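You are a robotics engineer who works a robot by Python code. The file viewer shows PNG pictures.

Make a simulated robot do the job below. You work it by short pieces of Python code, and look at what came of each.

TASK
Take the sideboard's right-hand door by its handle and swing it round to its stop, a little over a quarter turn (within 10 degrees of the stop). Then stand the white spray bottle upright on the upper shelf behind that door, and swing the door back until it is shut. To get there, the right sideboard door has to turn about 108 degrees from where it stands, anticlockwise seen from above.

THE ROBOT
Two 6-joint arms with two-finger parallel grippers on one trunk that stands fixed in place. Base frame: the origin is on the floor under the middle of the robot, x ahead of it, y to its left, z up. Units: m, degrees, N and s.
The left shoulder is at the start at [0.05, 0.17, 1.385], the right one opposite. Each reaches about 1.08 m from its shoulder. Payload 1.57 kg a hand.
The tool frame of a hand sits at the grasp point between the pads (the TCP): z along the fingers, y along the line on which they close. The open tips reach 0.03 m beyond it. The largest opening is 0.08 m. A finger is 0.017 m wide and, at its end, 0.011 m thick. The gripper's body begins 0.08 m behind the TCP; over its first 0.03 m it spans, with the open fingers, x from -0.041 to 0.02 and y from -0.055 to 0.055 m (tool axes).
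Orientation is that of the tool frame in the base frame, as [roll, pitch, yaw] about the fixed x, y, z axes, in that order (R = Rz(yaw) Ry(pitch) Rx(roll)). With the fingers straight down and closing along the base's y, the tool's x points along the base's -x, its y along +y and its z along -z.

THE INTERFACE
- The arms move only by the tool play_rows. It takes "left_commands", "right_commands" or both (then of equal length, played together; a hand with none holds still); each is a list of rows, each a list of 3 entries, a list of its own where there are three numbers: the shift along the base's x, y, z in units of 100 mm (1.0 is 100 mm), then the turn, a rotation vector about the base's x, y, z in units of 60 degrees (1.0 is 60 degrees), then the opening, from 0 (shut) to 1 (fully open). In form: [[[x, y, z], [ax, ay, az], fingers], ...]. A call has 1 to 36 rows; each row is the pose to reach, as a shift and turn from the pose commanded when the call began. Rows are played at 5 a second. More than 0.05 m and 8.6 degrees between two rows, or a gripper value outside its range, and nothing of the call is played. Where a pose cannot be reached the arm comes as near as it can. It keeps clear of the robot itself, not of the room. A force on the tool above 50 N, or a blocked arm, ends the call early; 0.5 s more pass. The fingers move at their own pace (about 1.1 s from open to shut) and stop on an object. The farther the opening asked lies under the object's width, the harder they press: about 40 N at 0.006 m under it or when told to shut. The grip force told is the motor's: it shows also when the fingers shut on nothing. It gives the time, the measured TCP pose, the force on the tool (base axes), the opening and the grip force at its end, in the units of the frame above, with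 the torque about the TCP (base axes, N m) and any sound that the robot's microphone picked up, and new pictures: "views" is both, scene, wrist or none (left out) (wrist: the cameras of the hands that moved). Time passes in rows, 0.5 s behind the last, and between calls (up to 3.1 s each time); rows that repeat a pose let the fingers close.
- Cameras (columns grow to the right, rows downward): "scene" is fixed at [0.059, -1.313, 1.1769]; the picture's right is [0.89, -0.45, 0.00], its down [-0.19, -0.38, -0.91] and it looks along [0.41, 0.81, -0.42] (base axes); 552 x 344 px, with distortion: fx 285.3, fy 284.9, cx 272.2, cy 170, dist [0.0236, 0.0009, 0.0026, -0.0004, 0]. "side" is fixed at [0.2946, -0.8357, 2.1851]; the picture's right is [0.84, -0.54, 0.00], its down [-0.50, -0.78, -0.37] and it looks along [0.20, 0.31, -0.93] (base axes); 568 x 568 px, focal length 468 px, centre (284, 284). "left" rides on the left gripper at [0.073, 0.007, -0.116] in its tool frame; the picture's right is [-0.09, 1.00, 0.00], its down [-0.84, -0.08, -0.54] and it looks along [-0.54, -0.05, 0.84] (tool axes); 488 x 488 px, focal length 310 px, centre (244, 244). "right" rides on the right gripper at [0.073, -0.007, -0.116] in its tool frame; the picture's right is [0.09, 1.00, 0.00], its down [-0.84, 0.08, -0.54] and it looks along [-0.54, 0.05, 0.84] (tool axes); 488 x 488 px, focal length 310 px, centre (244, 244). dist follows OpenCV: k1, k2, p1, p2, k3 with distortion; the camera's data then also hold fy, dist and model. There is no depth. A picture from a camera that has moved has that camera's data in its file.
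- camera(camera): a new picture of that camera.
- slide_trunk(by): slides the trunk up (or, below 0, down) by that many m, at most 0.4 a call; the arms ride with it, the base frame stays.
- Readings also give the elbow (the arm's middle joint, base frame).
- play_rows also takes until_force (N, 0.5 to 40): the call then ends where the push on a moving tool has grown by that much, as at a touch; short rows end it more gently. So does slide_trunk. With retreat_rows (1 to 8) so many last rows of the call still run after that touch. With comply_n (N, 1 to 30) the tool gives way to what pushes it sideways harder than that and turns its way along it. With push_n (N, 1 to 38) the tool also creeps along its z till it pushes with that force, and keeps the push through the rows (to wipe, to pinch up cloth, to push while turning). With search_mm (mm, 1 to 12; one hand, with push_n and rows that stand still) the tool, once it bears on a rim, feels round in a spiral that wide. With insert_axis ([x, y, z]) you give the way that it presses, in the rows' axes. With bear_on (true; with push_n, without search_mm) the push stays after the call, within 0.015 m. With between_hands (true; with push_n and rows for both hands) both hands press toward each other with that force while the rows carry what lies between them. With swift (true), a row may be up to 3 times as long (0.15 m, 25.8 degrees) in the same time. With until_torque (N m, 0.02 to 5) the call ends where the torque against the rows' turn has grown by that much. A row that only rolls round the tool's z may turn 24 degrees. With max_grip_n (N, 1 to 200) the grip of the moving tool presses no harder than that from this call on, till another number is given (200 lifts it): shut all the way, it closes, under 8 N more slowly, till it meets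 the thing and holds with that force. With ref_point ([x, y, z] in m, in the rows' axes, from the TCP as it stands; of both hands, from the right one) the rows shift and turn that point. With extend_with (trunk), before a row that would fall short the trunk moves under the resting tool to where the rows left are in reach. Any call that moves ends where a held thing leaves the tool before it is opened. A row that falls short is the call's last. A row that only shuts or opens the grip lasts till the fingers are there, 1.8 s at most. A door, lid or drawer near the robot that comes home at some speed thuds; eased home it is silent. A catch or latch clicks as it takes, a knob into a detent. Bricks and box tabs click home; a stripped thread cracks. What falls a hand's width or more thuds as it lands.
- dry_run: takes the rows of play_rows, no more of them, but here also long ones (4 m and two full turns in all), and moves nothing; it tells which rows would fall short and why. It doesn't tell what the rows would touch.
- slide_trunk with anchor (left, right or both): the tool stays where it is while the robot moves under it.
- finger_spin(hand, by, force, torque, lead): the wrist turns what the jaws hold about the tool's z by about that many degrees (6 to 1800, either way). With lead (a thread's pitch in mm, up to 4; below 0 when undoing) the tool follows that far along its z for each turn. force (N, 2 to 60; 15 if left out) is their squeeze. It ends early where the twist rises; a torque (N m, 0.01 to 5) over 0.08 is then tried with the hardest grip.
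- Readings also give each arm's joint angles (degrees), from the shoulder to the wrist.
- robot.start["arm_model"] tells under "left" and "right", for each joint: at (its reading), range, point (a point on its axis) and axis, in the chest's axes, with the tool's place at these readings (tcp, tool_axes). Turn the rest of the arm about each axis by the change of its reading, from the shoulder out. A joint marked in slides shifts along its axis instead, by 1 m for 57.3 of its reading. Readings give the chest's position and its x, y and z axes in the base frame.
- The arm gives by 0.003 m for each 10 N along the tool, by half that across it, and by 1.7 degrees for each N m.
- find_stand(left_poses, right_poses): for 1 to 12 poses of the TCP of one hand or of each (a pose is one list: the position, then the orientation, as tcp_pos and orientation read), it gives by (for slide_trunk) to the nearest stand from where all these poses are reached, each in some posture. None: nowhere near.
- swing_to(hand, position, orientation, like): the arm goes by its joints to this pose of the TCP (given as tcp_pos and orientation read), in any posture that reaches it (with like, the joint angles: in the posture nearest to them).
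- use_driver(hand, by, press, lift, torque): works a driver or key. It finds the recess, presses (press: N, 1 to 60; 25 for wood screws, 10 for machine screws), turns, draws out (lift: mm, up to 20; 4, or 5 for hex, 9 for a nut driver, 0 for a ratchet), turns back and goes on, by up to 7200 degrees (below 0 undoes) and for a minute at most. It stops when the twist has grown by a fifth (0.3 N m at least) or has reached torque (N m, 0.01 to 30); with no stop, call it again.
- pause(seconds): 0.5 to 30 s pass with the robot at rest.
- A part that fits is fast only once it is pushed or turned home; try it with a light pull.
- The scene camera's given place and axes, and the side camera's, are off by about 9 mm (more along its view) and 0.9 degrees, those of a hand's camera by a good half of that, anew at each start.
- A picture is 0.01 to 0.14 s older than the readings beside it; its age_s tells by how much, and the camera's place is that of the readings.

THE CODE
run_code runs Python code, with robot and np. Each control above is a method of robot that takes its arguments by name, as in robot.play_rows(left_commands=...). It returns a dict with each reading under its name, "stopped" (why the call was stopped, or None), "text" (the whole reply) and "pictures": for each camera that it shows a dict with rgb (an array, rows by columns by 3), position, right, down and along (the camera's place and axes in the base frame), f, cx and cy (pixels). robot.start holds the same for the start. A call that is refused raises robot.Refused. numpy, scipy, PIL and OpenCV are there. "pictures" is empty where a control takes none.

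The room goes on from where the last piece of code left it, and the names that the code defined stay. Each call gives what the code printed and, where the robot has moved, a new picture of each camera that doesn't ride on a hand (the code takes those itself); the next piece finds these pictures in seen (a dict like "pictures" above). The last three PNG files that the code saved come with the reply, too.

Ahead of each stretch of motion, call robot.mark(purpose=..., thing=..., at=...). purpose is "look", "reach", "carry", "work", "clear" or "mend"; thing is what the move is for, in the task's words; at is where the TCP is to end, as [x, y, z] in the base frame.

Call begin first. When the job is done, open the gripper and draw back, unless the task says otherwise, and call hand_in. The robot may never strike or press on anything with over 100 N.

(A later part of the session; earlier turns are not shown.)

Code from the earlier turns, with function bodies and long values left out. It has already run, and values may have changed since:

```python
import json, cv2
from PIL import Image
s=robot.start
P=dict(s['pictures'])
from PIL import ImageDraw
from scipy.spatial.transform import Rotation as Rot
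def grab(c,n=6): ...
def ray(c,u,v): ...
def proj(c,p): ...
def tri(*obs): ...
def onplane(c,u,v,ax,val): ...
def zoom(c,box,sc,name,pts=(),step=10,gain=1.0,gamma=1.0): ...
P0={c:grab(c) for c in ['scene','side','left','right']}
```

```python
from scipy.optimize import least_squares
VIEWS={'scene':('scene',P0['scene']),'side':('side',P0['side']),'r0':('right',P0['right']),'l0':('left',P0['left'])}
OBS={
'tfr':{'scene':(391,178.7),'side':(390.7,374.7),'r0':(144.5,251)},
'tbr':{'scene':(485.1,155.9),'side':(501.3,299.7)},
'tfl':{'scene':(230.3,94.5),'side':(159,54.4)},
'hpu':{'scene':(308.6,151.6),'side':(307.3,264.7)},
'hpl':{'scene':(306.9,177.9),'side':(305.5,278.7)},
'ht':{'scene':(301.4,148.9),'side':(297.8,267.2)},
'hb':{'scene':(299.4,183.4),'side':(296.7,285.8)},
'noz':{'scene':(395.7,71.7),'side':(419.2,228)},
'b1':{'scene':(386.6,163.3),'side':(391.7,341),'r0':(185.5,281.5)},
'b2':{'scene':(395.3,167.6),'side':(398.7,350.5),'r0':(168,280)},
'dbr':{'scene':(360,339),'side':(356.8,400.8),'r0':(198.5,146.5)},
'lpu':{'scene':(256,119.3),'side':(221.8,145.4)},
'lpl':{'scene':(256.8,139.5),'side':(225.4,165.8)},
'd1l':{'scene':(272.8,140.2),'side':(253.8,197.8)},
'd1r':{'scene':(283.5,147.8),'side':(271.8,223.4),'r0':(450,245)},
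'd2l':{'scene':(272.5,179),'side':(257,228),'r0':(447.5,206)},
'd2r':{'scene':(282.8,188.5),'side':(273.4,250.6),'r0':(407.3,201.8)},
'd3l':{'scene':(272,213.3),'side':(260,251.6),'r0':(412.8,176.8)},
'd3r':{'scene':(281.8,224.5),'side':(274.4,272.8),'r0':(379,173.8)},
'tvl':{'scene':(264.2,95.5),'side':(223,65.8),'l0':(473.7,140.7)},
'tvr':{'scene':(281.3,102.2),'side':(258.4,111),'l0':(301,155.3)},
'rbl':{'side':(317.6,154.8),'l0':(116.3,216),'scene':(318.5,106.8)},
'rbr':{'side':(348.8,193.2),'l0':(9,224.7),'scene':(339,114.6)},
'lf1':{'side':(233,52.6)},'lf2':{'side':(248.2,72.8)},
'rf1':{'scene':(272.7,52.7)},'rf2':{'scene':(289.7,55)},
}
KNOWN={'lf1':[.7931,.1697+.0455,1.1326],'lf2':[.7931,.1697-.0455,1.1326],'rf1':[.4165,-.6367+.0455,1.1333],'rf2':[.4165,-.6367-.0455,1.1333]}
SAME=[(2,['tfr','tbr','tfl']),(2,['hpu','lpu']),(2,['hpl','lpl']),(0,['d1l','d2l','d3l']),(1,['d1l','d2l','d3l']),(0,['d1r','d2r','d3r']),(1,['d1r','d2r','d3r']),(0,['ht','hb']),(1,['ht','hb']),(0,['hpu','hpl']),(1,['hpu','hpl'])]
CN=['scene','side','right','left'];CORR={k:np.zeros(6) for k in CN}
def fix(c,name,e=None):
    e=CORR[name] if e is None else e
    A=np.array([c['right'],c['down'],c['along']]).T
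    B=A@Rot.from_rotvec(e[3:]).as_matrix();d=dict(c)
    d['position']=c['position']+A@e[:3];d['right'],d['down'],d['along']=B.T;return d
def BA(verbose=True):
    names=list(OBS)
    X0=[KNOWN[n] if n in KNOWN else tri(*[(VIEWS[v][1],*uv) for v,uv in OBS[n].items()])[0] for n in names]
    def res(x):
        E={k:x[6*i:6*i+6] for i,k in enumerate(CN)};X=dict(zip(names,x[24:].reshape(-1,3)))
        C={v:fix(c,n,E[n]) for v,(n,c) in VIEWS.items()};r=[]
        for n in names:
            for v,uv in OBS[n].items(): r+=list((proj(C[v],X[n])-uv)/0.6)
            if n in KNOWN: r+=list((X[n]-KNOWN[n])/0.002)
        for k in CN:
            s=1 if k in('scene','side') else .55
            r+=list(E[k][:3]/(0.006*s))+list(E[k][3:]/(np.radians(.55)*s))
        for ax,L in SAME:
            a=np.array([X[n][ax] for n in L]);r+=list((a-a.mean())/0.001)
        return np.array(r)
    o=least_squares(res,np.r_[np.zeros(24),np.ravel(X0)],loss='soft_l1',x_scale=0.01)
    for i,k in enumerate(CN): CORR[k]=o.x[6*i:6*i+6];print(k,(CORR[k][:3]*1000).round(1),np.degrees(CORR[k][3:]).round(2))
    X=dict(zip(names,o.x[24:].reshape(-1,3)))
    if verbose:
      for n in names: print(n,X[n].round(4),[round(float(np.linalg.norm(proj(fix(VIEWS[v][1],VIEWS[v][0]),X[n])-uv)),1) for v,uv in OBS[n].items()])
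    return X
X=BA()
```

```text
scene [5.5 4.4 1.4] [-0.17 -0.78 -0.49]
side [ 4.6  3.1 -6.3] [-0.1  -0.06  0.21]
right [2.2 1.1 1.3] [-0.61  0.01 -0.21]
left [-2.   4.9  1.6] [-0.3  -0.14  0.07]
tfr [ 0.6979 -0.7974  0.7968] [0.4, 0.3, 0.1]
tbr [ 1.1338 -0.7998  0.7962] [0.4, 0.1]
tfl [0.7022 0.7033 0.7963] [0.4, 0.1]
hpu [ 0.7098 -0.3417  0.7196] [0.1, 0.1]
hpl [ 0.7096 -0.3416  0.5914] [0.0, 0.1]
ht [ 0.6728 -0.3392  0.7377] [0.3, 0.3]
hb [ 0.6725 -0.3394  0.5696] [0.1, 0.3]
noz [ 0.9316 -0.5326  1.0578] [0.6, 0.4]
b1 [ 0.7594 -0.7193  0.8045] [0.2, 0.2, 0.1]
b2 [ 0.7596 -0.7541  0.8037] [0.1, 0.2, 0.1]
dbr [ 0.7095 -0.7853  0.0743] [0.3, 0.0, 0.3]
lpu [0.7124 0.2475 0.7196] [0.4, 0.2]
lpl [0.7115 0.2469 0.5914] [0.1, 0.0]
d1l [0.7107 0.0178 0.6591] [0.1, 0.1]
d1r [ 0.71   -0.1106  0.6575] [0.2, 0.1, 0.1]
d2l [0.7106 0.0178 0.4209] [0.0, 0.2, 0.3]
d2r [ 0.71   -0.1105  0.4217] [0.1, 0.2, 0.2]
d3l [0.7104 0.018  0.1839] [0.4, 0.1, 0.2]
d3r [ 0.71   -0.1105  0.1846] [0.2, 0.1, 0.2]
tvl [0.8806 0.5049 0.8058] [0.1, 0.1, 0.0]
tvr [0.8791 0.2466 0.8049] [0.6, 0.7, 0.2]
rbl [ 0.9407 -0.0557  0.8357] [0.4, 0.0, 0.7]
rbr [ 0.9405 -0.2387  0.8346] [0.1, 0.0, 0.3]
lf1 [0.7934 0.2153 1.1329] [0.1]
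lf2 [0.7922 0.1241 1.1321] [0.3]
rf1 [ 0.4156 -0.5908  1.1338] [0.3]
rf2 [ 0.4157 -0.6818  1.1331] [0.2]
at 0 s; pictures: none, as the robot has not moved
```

```python
S=fix(P0['scene'],'scene');D=fix(P0['side'],'side');R0=fix(P0['right'],'right')
print('tester',onplane(D,341,275,2,.797),onplane(D,323,251,2,.815))
print('base corner',tri((S,210,249),(D,199,339)),tri((S,189.3,230.8),(D,167,312.3)))
print('door gap',onplane(S,303.5,138,0,.71),onplane(S,297.5,252,0,.71),onplane(R0,324.5,159.5,0,.71))
print('box',[onplane(D,u,v,2,.2) for u,v in[(357,483),(415,547),(289,548)]], tri((D,357,483),(R0,123,80)))
print('bin',onplane(D,415,450,2,.02))
def Rm(o): return Rot.from_euler('xyz',o,degrees=True)
def down(yaw): return Rot.from_euler('z',yaw,degrees=True)*Rm([180,0,180])
def rz(a,v): return Rot.from_euler('z',a,degrees=True).apply(v)
H=np.array([.715,-.783,0]);h0=np.array([.673,-.340,.73])
for a in (0,30,60,90,108,112):
    p=H+rz(a,h0-H);d=p[:2]-[.05,-.17];print(a,p.round(3),np.linalg.norm(d).round(3),np.degrees(np.arctan2(d[1],d[0]))-a)
for dz in (-.2,-.5,-1,-3):
    print(robot.dry_run(right_commands=[[[2.565,2.967,dz],[0,0,-10/60],.5]])['text'])
print(robot.dry_run(right_commands=[[[2.565,2.967,-3],[0,0,-10/60],.5]],left_commands=[[[-2.7,0,-3],[0,0,0],1]])['text'])
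```

```text
tester [ 0.7589 -0.4571  0.797 ] [ 0.7528 -0.3618  0.815 ]
base corner (array([ 0.2647, -0.2196,  0.2539]), [0.0012, 0.0012]) (array([ 0.2047, -0.0415,  0.2585]), [0.0004, 0.0004])
door gap [ 0.71   -0.2952  0.7673] [ 0.71   -0.2924  0.1247] [ 0.71   -0.291   0.0781]
box [array([ 0.5001, -1.0437,  0.2   ]), array([ 0.5522, -1.3395,  0.2   ]), array([ 0.1547, -1.0869,  0.2   ])] (array([ 0.5138, -1.0607,  0.0353]), [0.0032, 0.0032])
bin [ 0.8095 -1.0918  0.02  ]
0 [ 0.673 -0.34   0.73 ] 0.646 -15.262900283821164
30 [ 0.457 -0.42   0.73 ] 0.478 -61.58821559070728
60 [ 0.31  -0.598  0.73 ] 0.501 -118.68046603634797
90 [ 0.272 -0.825  0.73 ] 0.692 -161.27687181723047
108 [ 0.307 -0.96   0.73 ] 0.83 -179.9982638124659
112 [ 0.32  -0.988  0.73 ] 0.861 -183.73164426547422
right hand would fall short: row 1 (row 1: the arm can't take that pose from this posture; short by 0.344 m and 9.0 degrees; no clear posture reaches the last pose from here; with extend_with the robot looks for a place from which the rows are in reach)
right hand would fall short: row 1 (row 1: the arm can't take that pose from this posture; short by 0.383 m and 10.0 degrees; the last pose is in reach with the trunk moved by -0.05 m; with extend_with the robot looks for a place from which the rows are in reach)
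right hand would fall short: row 1 (row 1: the arm can't take that pose from this posture; short by 0.399 m and 10.0 degrees; the last pose is in reach with the trunk moved by -0.1 m; with extend_with the robot looks for a place from which the rows are in reach)
right hand would fall short: row 1 (row 1: the arm can't take that pose from this posture; short by 0.493 m and 10.0 degrees; the last pose is in reach with the trunk moved by -0.3 m; with extend_with the robot looks for a place from which the rows are in reach)
left hand would fall short: row 1 (row 1: the arm can't take that pose from this posture; short by 0.403 m and 0.0 degrees; the last pose is in reach with the trunk moved by -0.3 m; with extend_with the robot looks for a place from which the rows are in reach)
right hand would fall short: row 1 (row 1: the arm can't take that pose from this posture; short by 0.493 m and 10.0 degrees; the last pose is in reach with the trunk moved by -0.3 m; with extend_with the robot looks for a place from which the rows are in reach)
at 0 s; pictures: scene, side
```

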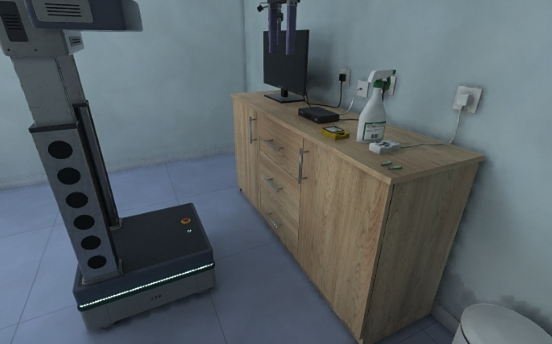

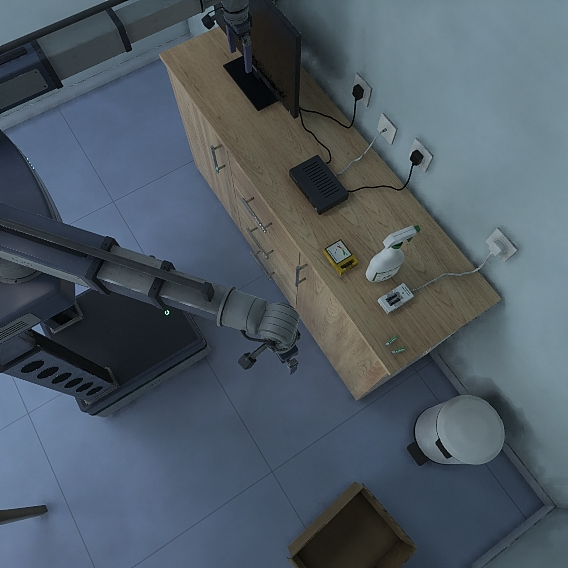

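```python
CMD={h:(np.array(s[h+'_tcp_pos']),Rm(s[h+'_orientation'])) for h in('left','right')}
def mkrows(hand,poses):
    p0,R0_=CMD[hand]
    return [[[float(x) for x in (np.array(p)-p0)/.1],[float(x) for x in np.degrees((R*R0_.inv()).as_rotvec())/60],float(g)] for p,R,g in poses]
def ease(n,a=.25):
    t=(np.arange(n)+.5)/n;v=np.minimum(1,np.minimum(t,1-t)/a);return np.cumsum(v)/v.sum()
def line(hand,p1,R1,g0,g1,n):
    p0,Ra=CMD[hand];rv=(R1*Ra.inv()).as_rotvec()
    return [(p0+(np.array(p1)-p0)*t,Rot.from_rotvec(rv*t)*Ra,g0+(g1-g0)*t) for t in ease(n)]
z=CMD['right'][0][2]
for off in(-8,-10,-12):
    ps=line('right',[.673,-.34,z],down(off),1,.5,12)+[(np.r_[(H+rz(a,h0-H))[:2],z],down(off+a),.5) for a in list(np.arange(6,103,6))+[104,106,108,109,110,111,112]]
    print(off,len(ps),robot.dry_run(right_commands=mkrows('right',ps))['text'])
print(robot.dry_run(left_commands=mkrows('left',line('left',[.5,.2,CMD['left'][0][2]],down(0),1,1,12)))['text'])
```

```text
-8 36 right hand would fall short: row 35, 36 (row 35: joint 6 at its end (1 is at the shoulder); short by 0.008 m and 2.0 degrees; no clear posture reaches the last pose from here; with extend_with the robot looks for a place from which the rows are in reach)
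-10 36 every row is in reach
-12 36 every row is in reach
every row is in reach
at 0 s; pictures: scene, side
```

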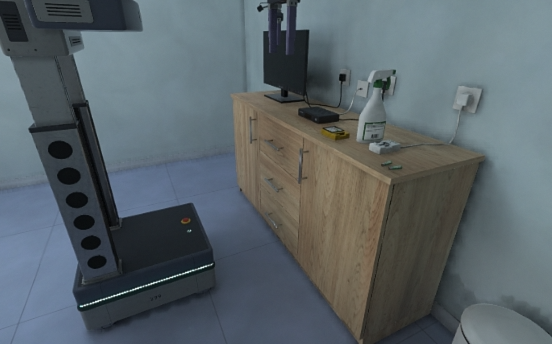

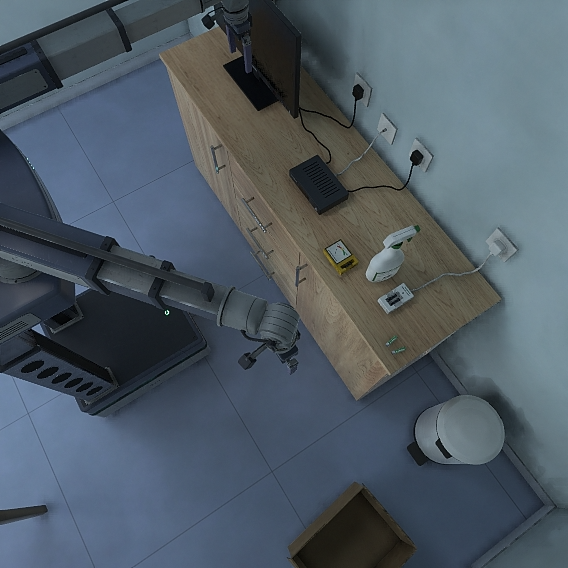

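```python
LOG=[]
def show(r):
    LOG.append(r)
    print('stopped:',r['stopped'])
    print('\n'.join(l for l in r['text'].split('\n') if not l.startswith(('left_o','left_f','left_m','left_g','left_j','left_e','chest axes'))))
def play(right=None,left=None,**kw):
    a={}
    if right: a['right_commands']=mkrows('right',right)
    if left: a['left_commands']=mkrows('left',left)
    r=robot.play_rows(**a,**kw)
    for h,ps in(('right',right),('left',left)):
        if ps: CMD[h]=(np.array(ps[-1][0]),ps[-1][1]) if not r['stopped'] and 'comply_n' not in kw else (np.array(r[h+'_tcp_pos']),Rm(r[h+'_orientation']))
    show(r);return r
def trunk(by,**kw):
    r=robot.slide_trunk(by=float(by),**kw)
    for h in CMD: CMD[h]=(np.r_[CMD[h][0][:2],r[h+'_tcp_pos'][2]],CMD[h][1])
    show(r);return r
robot.mark(purpose='reach',thing="handle of the sideboard's right-hand door",at=[.673,-.34,.73])
r=play(right=line('right',[.673,-.34,z],down(-10),1,.5,13),left=line('left',[.5,.19,CMD['left'][0][2]],down(0),1,1,13))
R1=grab('right',4)
if not r['stopped']:
    r=trunk(-.32)
    R2=grab('right',4);S2=grab('scene',4)
    pts=[X['ht'],X['hb'],X['hpu'],X['hpl']]
    zoom(fix(R1,'right'),(0,0,488,488),2,'a.png',pts,step=20)
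    zoom(fix(R2,'right'),(0,0,488,488),3,'b.png',pts,step=20)
    zoom(fix(S2,'scene'),(250,60,400,200),7,'c.png',[r['right_tcp_pos']],gain=1.3)
```

```text
stopped: None
time_s: 3.8
left_tcp_pos: [0.5001, 0.1902, 1.1635]
right_tcp_pos: [0.6728, -0.3403, 1.1637]
right_orientation: [179.9, 0.1, 169.9]
right_ft_force: [-0.9, -0.1, 0.3]
right_moment: [-0.02, 0.0, 0.02]
right_gripper_width: 0.0393
right_gripper_force: 0.0
right_joint angles: [15.3, 0.0, 7.0, 7.0, 0.2, -89.9, -5.1]
right_elbow: [0.5751, -0.3118, 1.3824]
left joints allow a turn about the tool's z of: [170.0, -170.0]
right joints allow a turn about the tool's z of: [170.0, -160.0]
trunk travel left (down, up): [-0.89, 0.08]
chest position: [0.0004, -0.0008, 1.3846]
stopped: None
time_s: 7.7
left_tcp_pos: [0.499, 0.1912, 0.8437]
right_tcp_pos: [0.6723, -0.339, 0.844]
right_orientation: [-180.0, 0.1, 169.8]
right_ft_force: [0.2, -0.4, 0.6]
right_moment: [0.01, -0.01, -0.02]
right_gripper_width: 0.0393
right_gripper_force: 0.2
right_joint angles: [15.2, 0.0, 7.0, 7.0, 0.1, -89.9, -5.1]
right_elbow: [0.5742, -0.3124, 1.0651]
trunk travel left (down, up): [-0.57, 0.4]
chest position: [0.0002, -0.0002, 1.0632]
at 8 s; pictures: scene, side, a.png, b.png, c.png
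```

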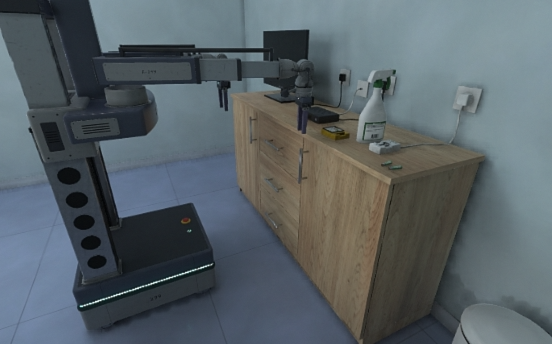

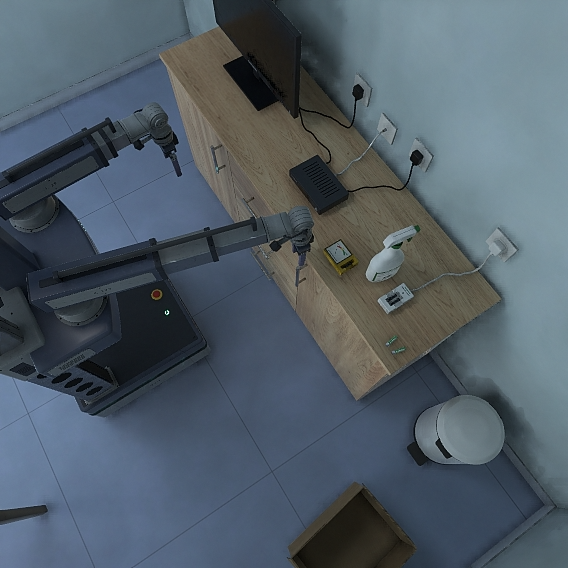

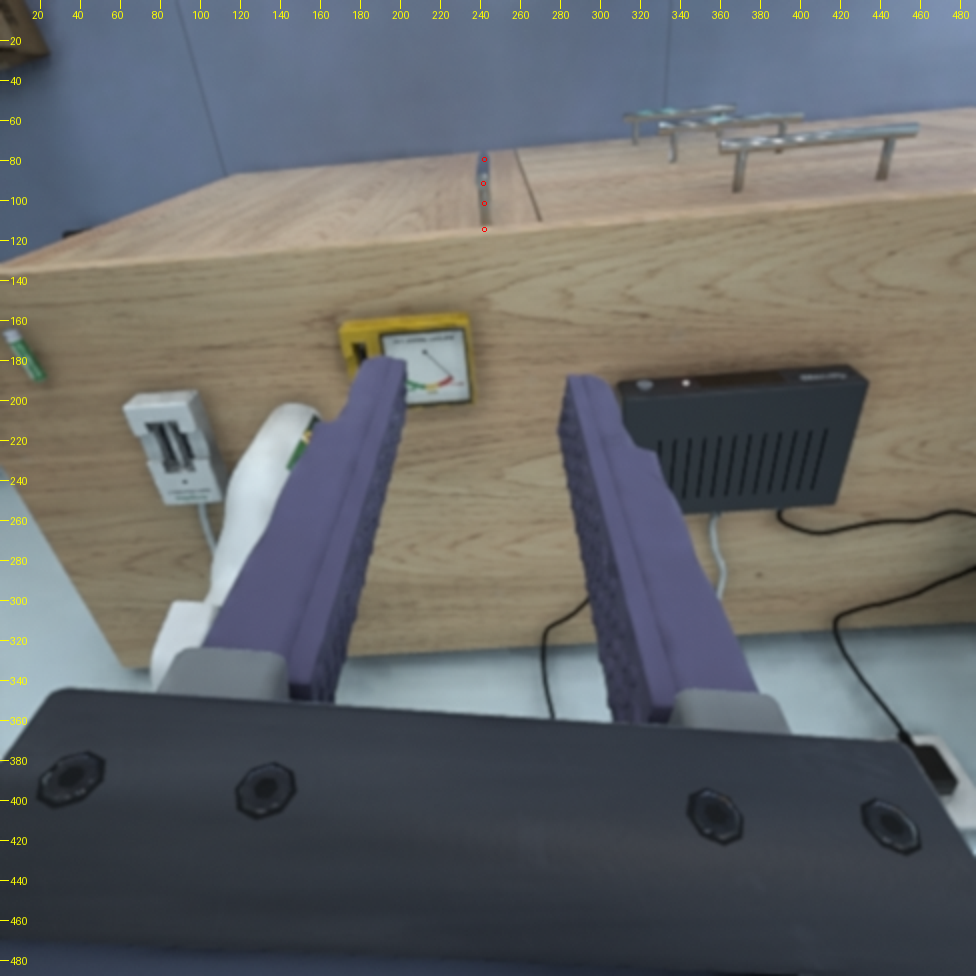

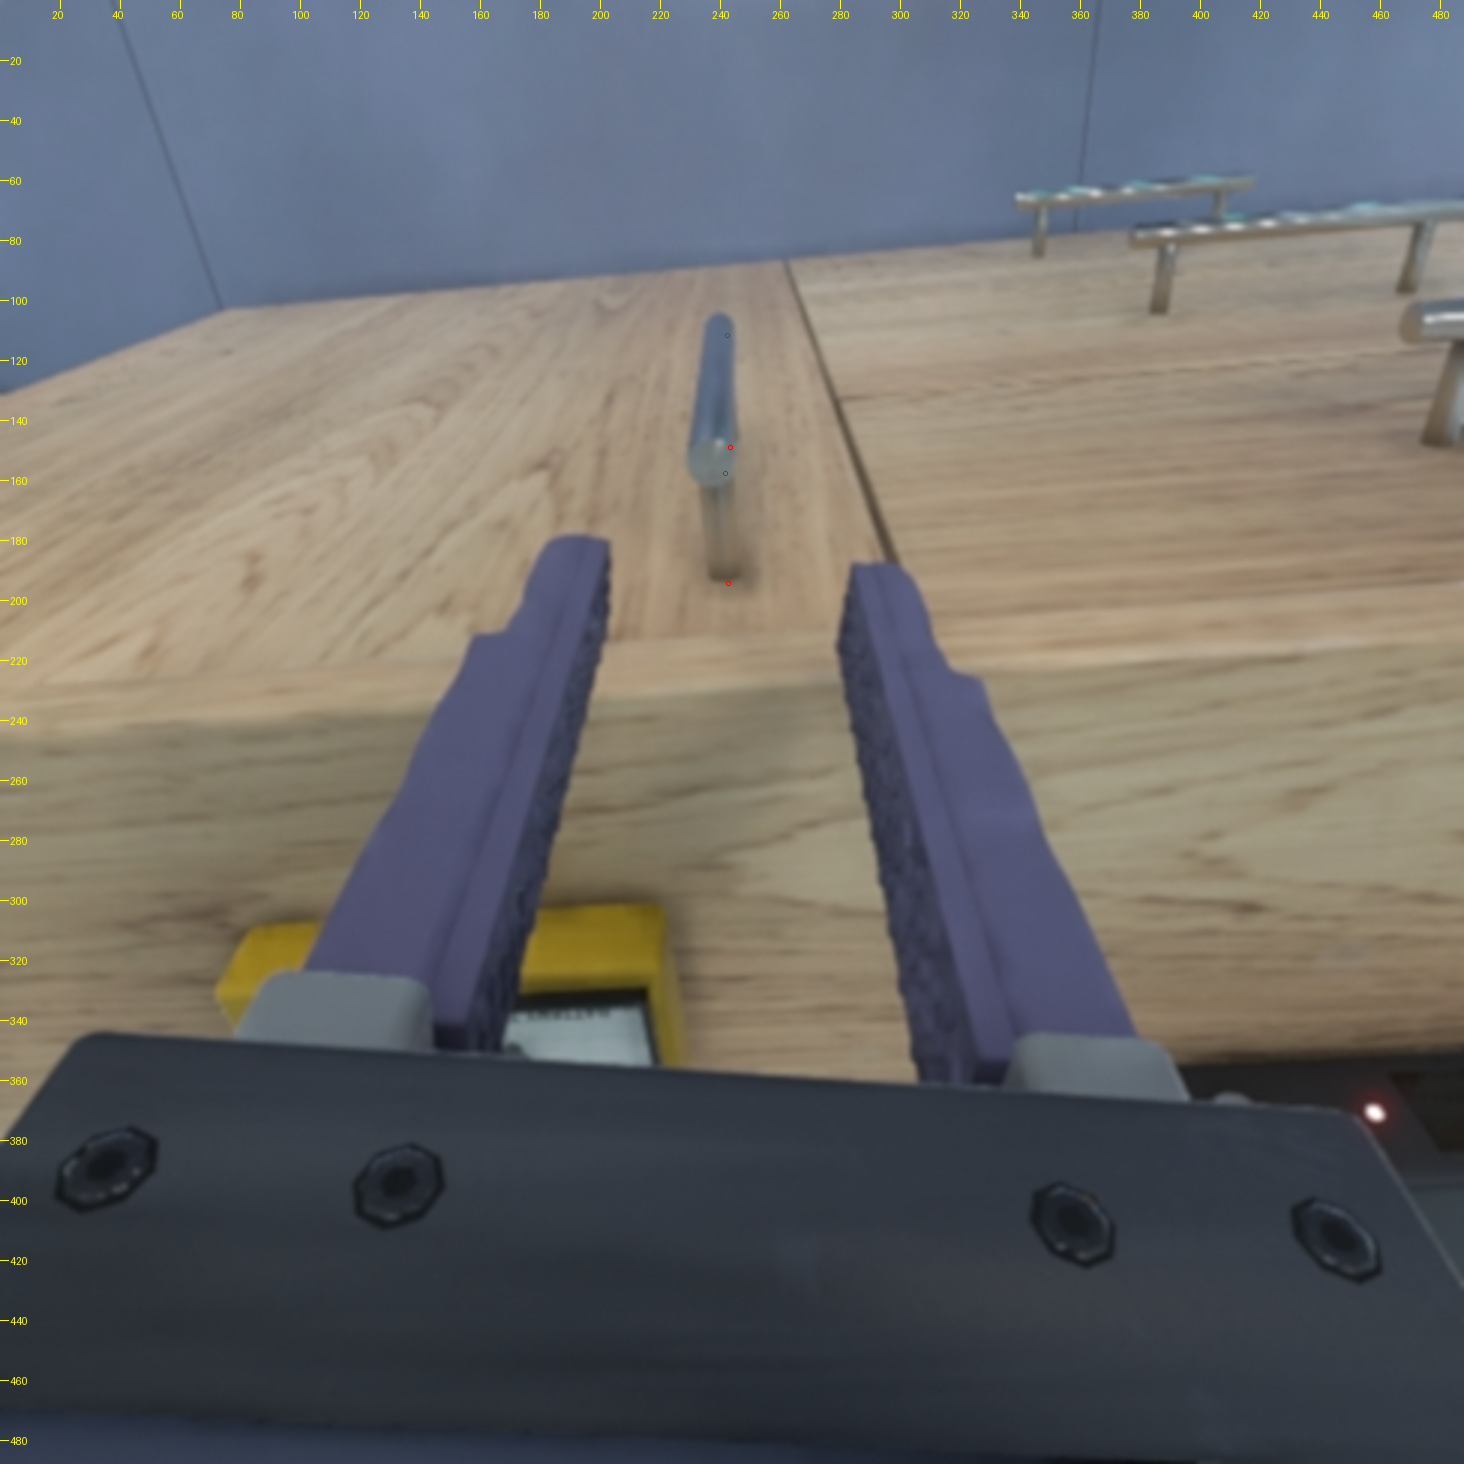

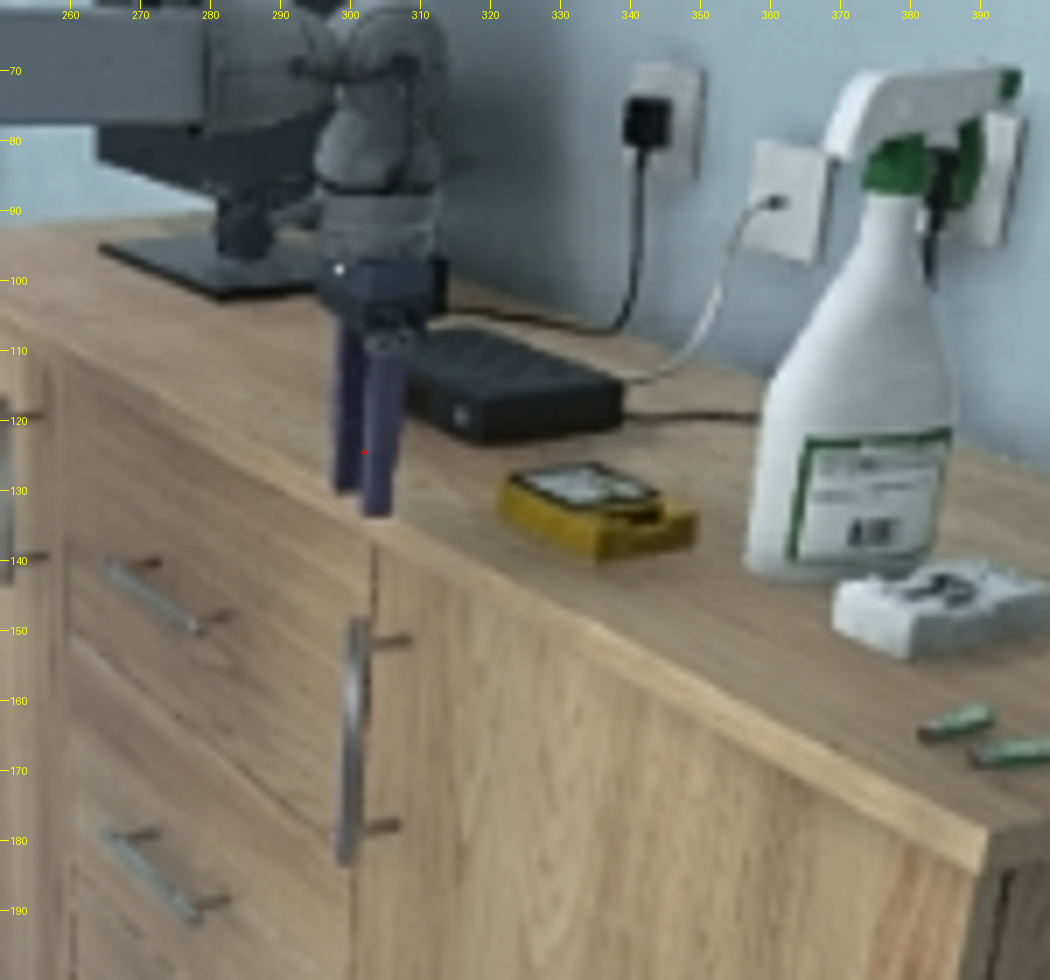

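```python
VIEWS['r1']=('right',R1);VIEWS['r2']=('right',R2)
for n,uv in {'ht':(237.3,154),'hb':(239.7,109),'hpu':(241.3,192.3),'dbr':(75.3,103),'d3r':(346.3,85),'d2r':(386.3,103.7),'d2l':(468.7,97),'d1r':(479,147)}.items(): OBS[n]['r2']=uv
for n,uv in {'dbr':(115,87),'d1r':(369,95.3),'d1l':(441,89.3),'d2r':(336.5,80.5),'d3r':(317.5,72),'b1':(12.5,177.5),'rbl':(418,252)}.items(): OBS[n]['r1']=uv
tp=np.array(r['right_tcp_pos']);tR=Rm(r['right_orientation'])
for sx in(1,-1):
  for sy in(-1,1): print(sx,sy,proj(fix(R2,'right'),tp+tR.apply([sx*.0085,sy*.0197,.03])).round(1))
OBS['rf3']={'scene':(250+377/7,60+516/7)};KNOWN['rf3']=tp+tR.apply([0,-.026,.03])
OBS['rf4']={'r2':(203.3,180.3)};KNOWN['rf4']=tp+tR.apply([.0085,-.0197,.03])
OBS['rf5']={'r2':(283.7,188)};KNOWN['rf5']=tp+tR.apply([.0085,.0197,.03])
OBS['rf6']={'r2':(278.7,214)};KNOWN['rf6']=tp+tR.apply([-.0085,.0197,.03])
X=BA()
for k in('rf3','rf4','rf5','rf6'): print(k,(X[k]-KNOWN[k]).round(4))
```

```text
1 -1 [203.1 185.4]
1 1 [281.5 192.5]
-1 -1 [202.3 215.6]
-1 1 [276.3 221.9]
scene [ 9.4  4.3 -0.6] [-0.2  -0.94 -0.67]
side [ 8.1 -2.1 -7.5] [-0.33 -0.15 -0.04]
right [2.5 4.5 1.5] [-0.49 -0.08 -0.5 ]
left [-2.3  2.6  1.9] [-0.22 -0.15 -0.12]
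tfr [ 0.7007 -0.798   0.7978] [0.4, 0.5, 0.3]
tbr [ 1.1361 -0.7989  0.7973] [0.3, 0.1]
tfl [0.6963 0.6976 0.7974] [0.5, 0.1]
hpu [ 0.71   -0.3432  0.7208] [0.2, 0.1, 0.1]
hpl [ 0.7096 -0.3431  0.5919] [0.1, 0.2]
ht [ 0.6718 -0.3427  0.7404] [0.4, 0.6, 0.1]
hb [ 0.6712 -0.3435  0.5724] [0.1, 0.2, 0.2]
noz [ 0.9328 -0.5318  1.0589] [0.5, 0.4]
b1 [ 0.7626 -0.7191  0.8042] [0.3, 0.2, 0.4, 0.2]
b2 [ 0.7622 -0.7543  0.8046] [0.2, 0.0, 0.1]
dbr [ 0.7087 -0.7891  0.0799] [0.4, 0.2, 0.4, 0.6, 0.8]
lpu [0.7088 0.244  0.7208] [0.4, 0.2]
lpl [0.708  0.2437 0.592 ] [0.1, 0.1]
d1l [0.7074 0.0136 0.6622] [0.3, 0.2, 0.2]
d1r [ 0.7079 -0.1144  0.6588] [0.2, 0.3, 0.3, 0.5, 1.2]
d2l [0.7075 0.0133 0.4219] [0.1, 0.3, 0.6, 0.2]
d2r [ 0.7073 -0.1145  0.4233] [0.2, 0.4, 0.2, 0.5, 0.5]
d3l [0.7074 0.0135 0.1858] [0.3, 0.1, 0.1]
d3r [ 0.7071 -0.1145  0.1861] [0.1, 0.0, 0.5, 0.5, 0.2]
tvl [0.8762 0.5026 0.8058] [0.1, 0.1, 0.0]
tvr [0.8759 0.2457 0.8042] [0.7, 0.8, 0.2]
rbl [ 0.9373 -0.0547  0.8366] [0.3, 0.2, 1.2, 0.5]
rbr [ 0.939  -0.2385  0.8344] [0.4, 0.2, 0.2]
lf1 [0.7923 0.2152 1.1322] [0.2]
lf2 [0.7911 0.124  1.1317] [0.5]
rf1 [ 0.4161 -0.5909  1.1342] [0.2]
rf2 [ 0.4165 -0.6822  1.1336] [0.1]
rf3 [ 0.6675 -0.3646  0.8137] [0.1]
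rf4 [ 0.6611 -0.3569  0.8142] [0.0]
rf5 [ 0.6681 -0.3172  0.8143] [0.1]
rf6 [ 0.6831 -0.3199  0.8136] [0.1]
rf3 [-0.0002  0.     -0.0003]
rf4 [0.0006 0.     0.0002]
rf5 [0.0007 0.0009 0.0004]
rf6 [-0.0011  0.0013 -0.0004]
at 8 s; pictures: none, as the robot has not moved
```

```python
robot.mark(purpose='reach',thing="handle of the sideboard's right-hand door",at=[.672,-.343,.732])
r=trunk(-.112)
R3=grab('right',4);S3=grab('scene',4)
zoom(fix(R3,'right'),(0,0,488,488),2,'a.png',[X['ht'],X['hb'],r['right_tcp_pos'],np.r_[r['right_tcp_pos'][:2],.7404]],step=20)
zoom(fix(S3,'scene'),(250,60,400,200),7,'c.png',[r['right_tcp_pos']],gain=1.3)
```

```text
stopped: None
time_s: 9.5
left_tcp_pos: [0.4995, 0.19, 0.7321]
right_tcp_pos: [0.6737, -0.3383, 0.7311]
right_orientation: [179.9, 0.1, 169.9]
right_ft_force: [0.5, 0.0, -0.1]
right_moment: [0.02, 0.01, -0.01]
right_gripper_width: 0.0393
right_gripper_force: 0.2
right_joint angles: [15.2, 0.0, 7.0, 7.0, 0.2, -89.9, -5.1]
right_elbow: [0.5759, -0.313, 0.9529]
trunk travel left (down, up): [-0.458, 0.512]
chest position: [0.0012, -0.0011, 0.9508]
at 9 s; pictures: scene, side, a.png, c.png
```

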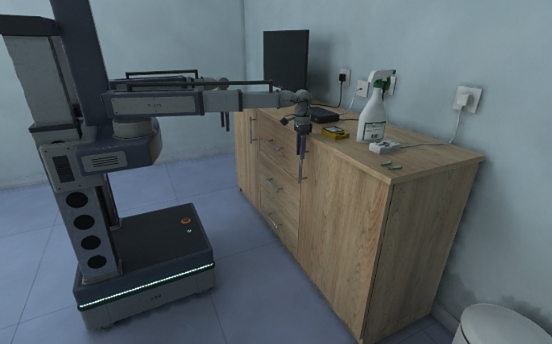

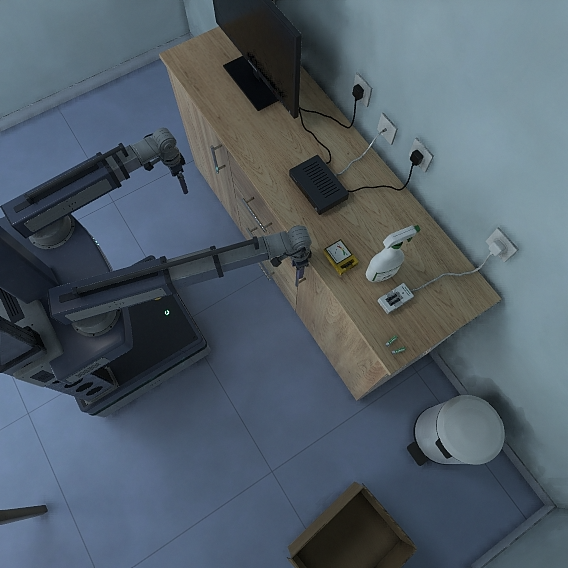

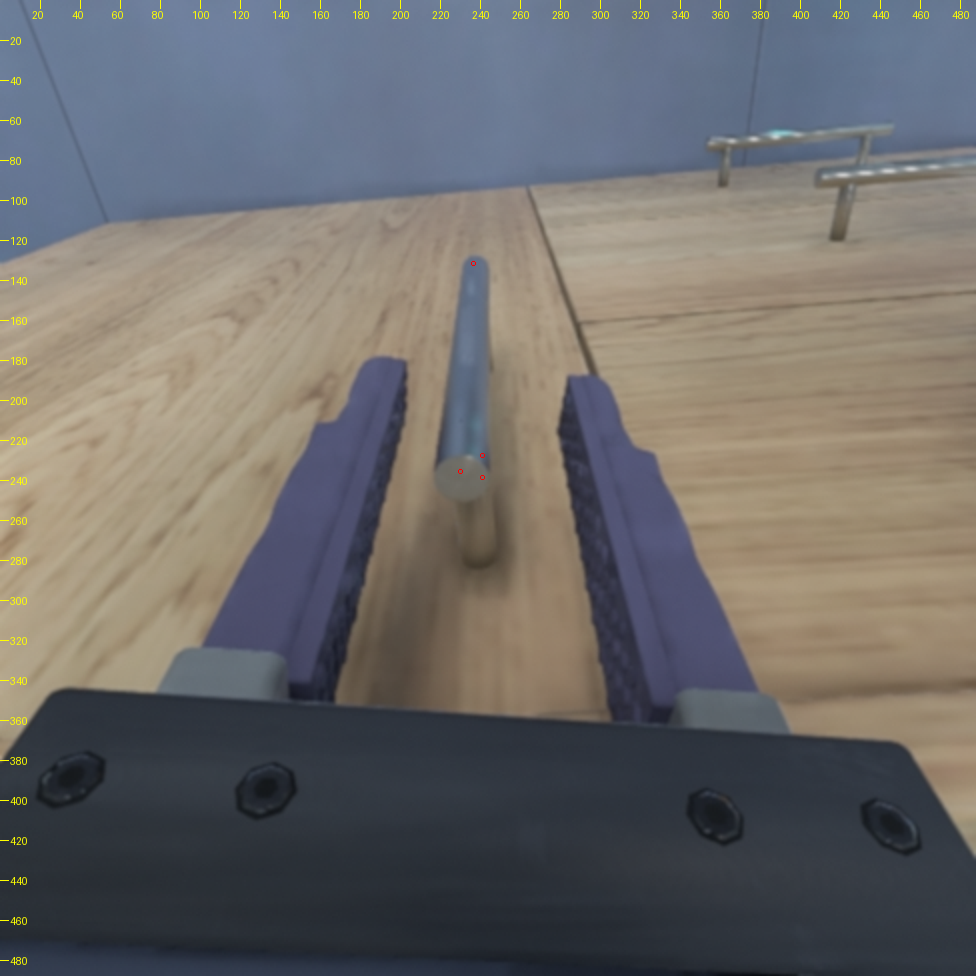

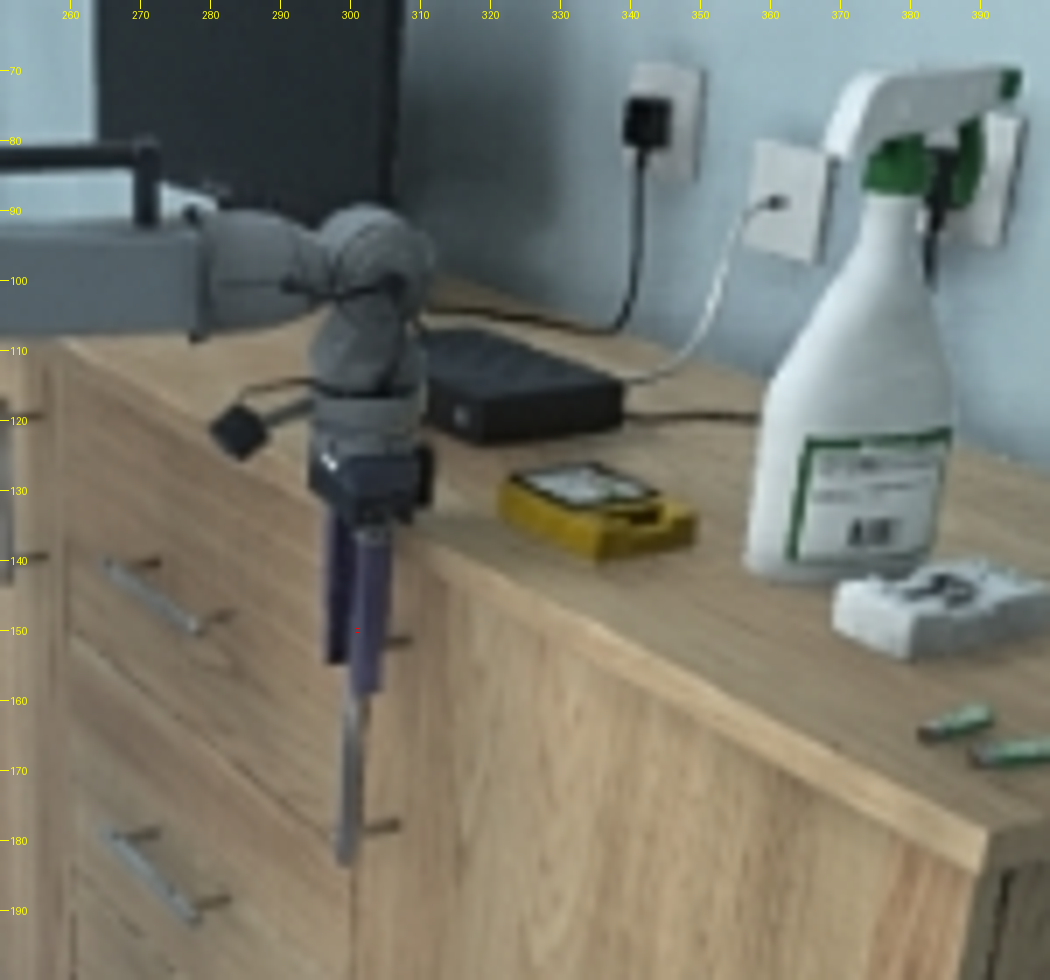

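```python
p0=CMD['right'][0];pg=p0+[-.0005,-.004,0]
r=play(right=[(pg,down(-10),.3),(pg,down(-10),0)])
R4=grab('right',4)
zoom(fix(R4,'right'),(120,100,370,380),4,'a.png',[np.r_[r['right_tcp_pos'][:2],.7404]],step=20)
zoom(fix(P0['scene'],'scene'),(340,160,440,344),6,'c.png',[[x,-.789,zz] for x in(.71,.728) for zz in(.75,.5,.2)],gain=1.8)
```

```text
stopped: None
time_s: 10.5
left_tcp_pos: [0.4995, 0.1899, 0.7321]
right_tcp_pos: [0.6728, -0.3441, 0.7321]
right_orientation: [179.9, 0.1, 170.1]
right_ft_force: [0.7, -0.2, 0.3]
right_moment: [-0.04, 0.06, 0.16]
right_gripper_width: 0.0121
right_gripper_force: 39.7
right_joint angles: [15.6, 0.0, 7.0, 7.0, 0.1, -89.9, -5.7]
right_elbow: [0.573, -0.3155, 0.9557]
right joints allow a turn about the tool's z of: [170.0, -160.0]
trunk travel left (down, up): [-0.458, 0.512]
chest position: [0.0013, -0.0011, 0.9509]
at 11 s; pictures: scene, side, a.png, c.png
```

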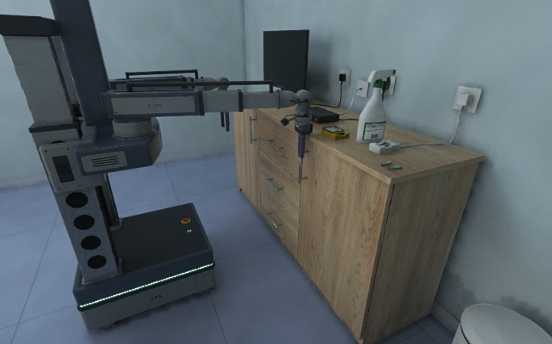

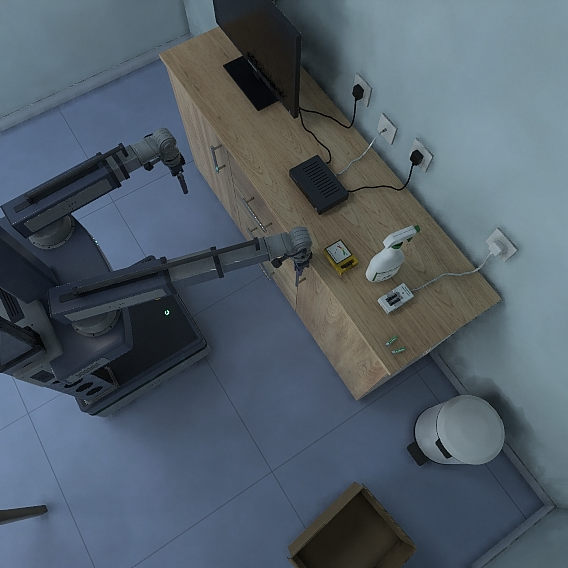

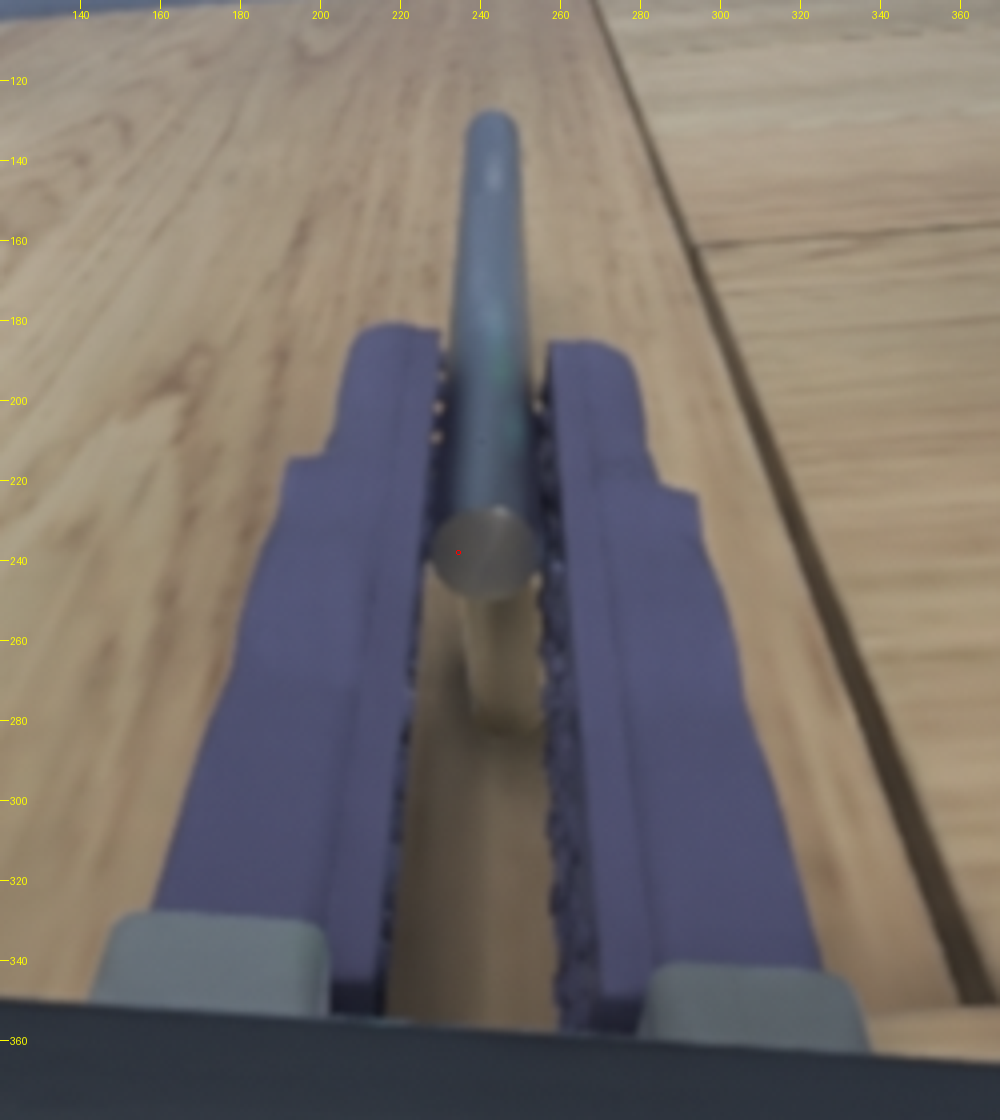

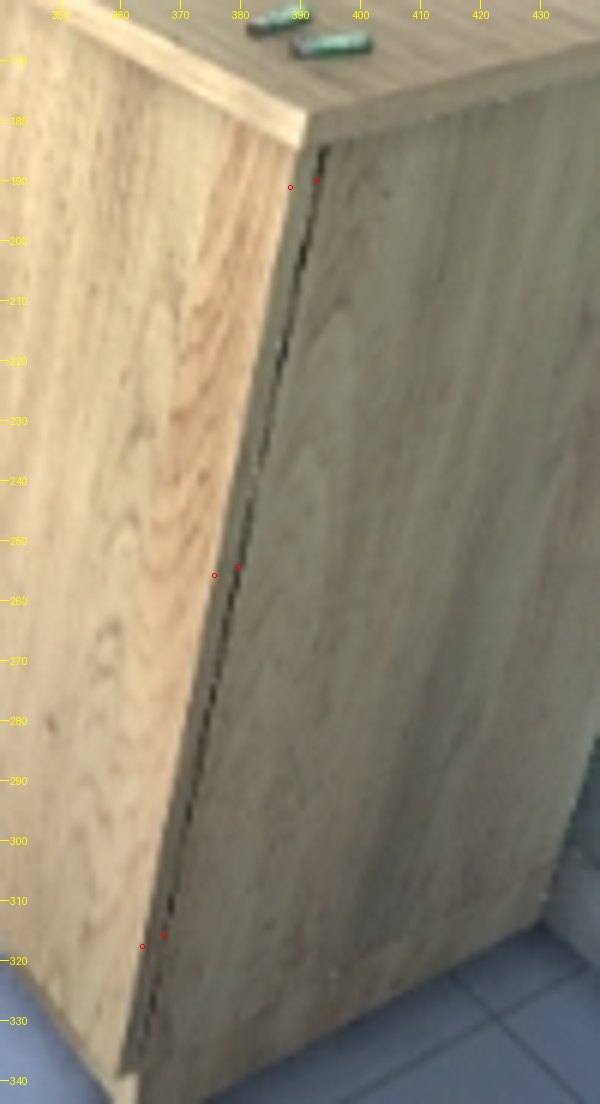

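```python
h0=np.array(r['right_tcp_pos']);CMD['right']=(h0.copy(),down(-10))
H=np.array([.72,-.784,0])
def doorpose(a,g=0,off=-10): return (H+rz(a,h0-H),down(off+a),g)
ARC=[(h0.copy(),0.,np.array(r['right_ft_force']))]
robot.mark(purpose='work',thing="the sideboard's right-hand door",at=doorpose(108)[0].round(3).tolist())
t=np.arange(1,17)/16;v=np.minimum(1,np.minimum(t/.4,(1.06-t)/.2));aa=40*np.cumsum(v)/v.sum()
r=play(right=[doorpose(a) for a in aa],comply_n=6)
print(doorpose(40)[0])
R5=grab('right',4)
zoom(fix(R5,'right'),(0,0,488,488),2,'a.png',[np.r_[r['right_tcp_pos'][:2],.7404]],step=20)
```

```text
stopped: None
time_s: 13.8
left_tcp_pos: [0.4995, 0.1897, 0.7321]
right_tcp_pos: [0.4252, -0.4442, 0.7318]
right_orientation: [179.9, 0.9, -156.5]
right_ft_force: [-6.1, 7.3, -7.3]
right_moment: [-0.17, -0.09, 0.3]
right_gripper_width: 0.0122
right_gripper_force: 40.0
right_joint angles: [36.6, 0.0, 1.8, 1.8, 0.8, -89.6, -60.1]
right_elbow: [0.3388, -0.3843, 0.9515]
right hand out of reach, approached as far as the arm can: row 14 (row 14: the arm can't take that pose from this posture; short by 0.015 m and 2.0 degrees)
right joints allow a turn about the tool's z of: [230.0, -110.0]
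trunk travel left (down, up): [-0.458, 0.512]
chest position: [0.0012, -0.0013, 0.9508]
[ 0.40108043 -0.47735662  0.7321    ]
at 14 s; pictures: scene, side, a.png
```

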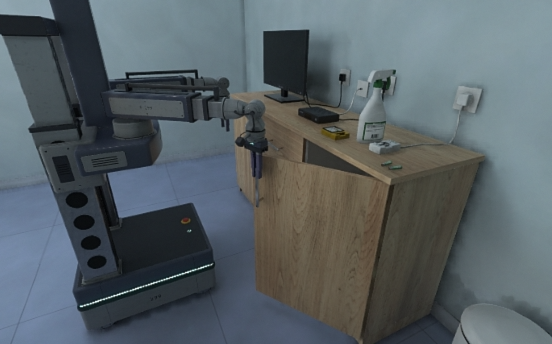

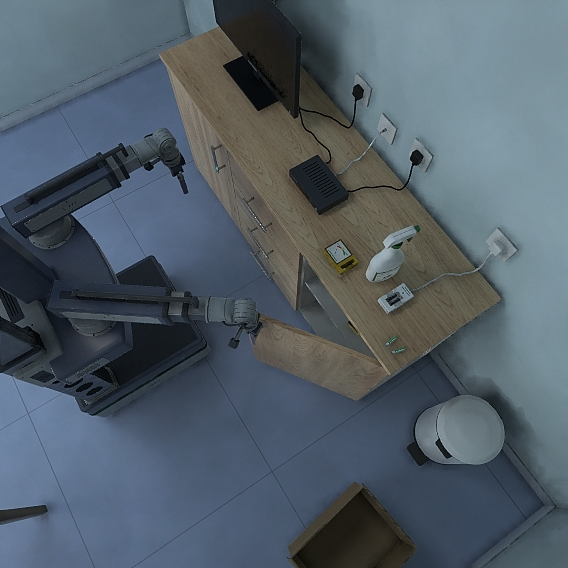

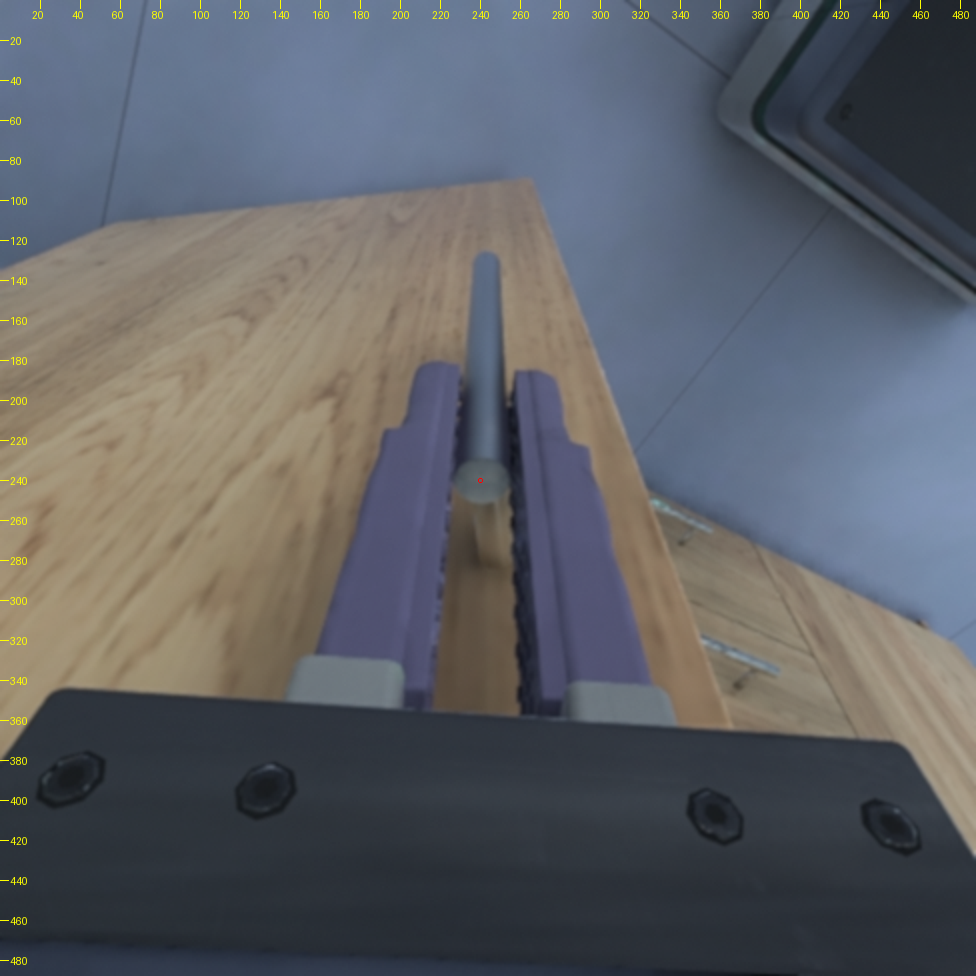

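```python
p1=np.array(r['right_tcp_pos']);ARC.append((p1,33.5,np.array(r['right_ft_force'])))
for Hc in([.711,-.789],[.709,-.79],[.707,-.789]):
    a=h0[:2]-Hc;b=p1[:2]-Hc;print(Hc,np.linalg.norm(a).round(4),np.linalg.norm(b).round(4),np.degrees(np.arctan2(b[1],b[0])-np.arctan2(a[1],a[0])).round(1))
for dz in(0,-.05,-.1,-.3,.05,.1,.3):
    print(dz,robot.dry_run(right_commands=[[[0,0,dz],[0,0,0],0]])['text'])
```

```text
[0.711, -0.789] 0.4465 0.4478 34.7
[0.709, -0.79] 0.4474 0.4473 34.7
[0.707, -0.789] 0.4462 0.4453 34.9
0 every row is in reach
-0.05 right hand would fall short: row 1 (row 1: the arm can't take that pose from this posture; short by 0.006 m and 0.0 degrees; no clear posture reaches the last pose from here; with extend_with the robot looks for a place from which the rows are in reach)
-0.1 right hand would fall short: row 1 (row 1: the arm can't take that pose from this posture; short by 0.011 m and 0.0 degrees; no clear posture reaches the last pose from here; with extend_with the robot looks for a place from which the rows are in reach)
-0.3 right hand would fall short: row 1 (row 1: the arm can't take that pose from this posture; short by 0.031 m and 0.0 degrees; no clear posture reaches the last pose from here; with extend_with the robot looks for a place from which the rows are in reach)
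0.05 right hand would fall short: row 1 (row 1: the arm can't take that pose from this posture; short by 0.004 m and 0.0 degrees; no clear posture reaches the last pose from here; with extend_with the robot looks for a place from which the rows are in reach)
0.1 right hand would fall short: row 1 (row 1: the arm can't take that pose from this posture; short by 0.009 m and 0.0 degrees; no clear posture reaches the last pose from here; it does with the tool turned by [-14.0, -6.0, 0.0] degrees about the base axes; with extend_with the robot looks for a place from which the rows are in reach)
0.3 right hand would fall short: row 1 (row 1: the arm can't take that pose from this posture; short by 0.029 m and 0.0 degrees; no clear posture reaches the last pose from here; it does with the tool turned by [-28.0, 11.0, 0.0] degrees about the base axes; with extend_with the robot looks for a place from which the rows are in reach)
at 14 s; pictures: scene, side
```

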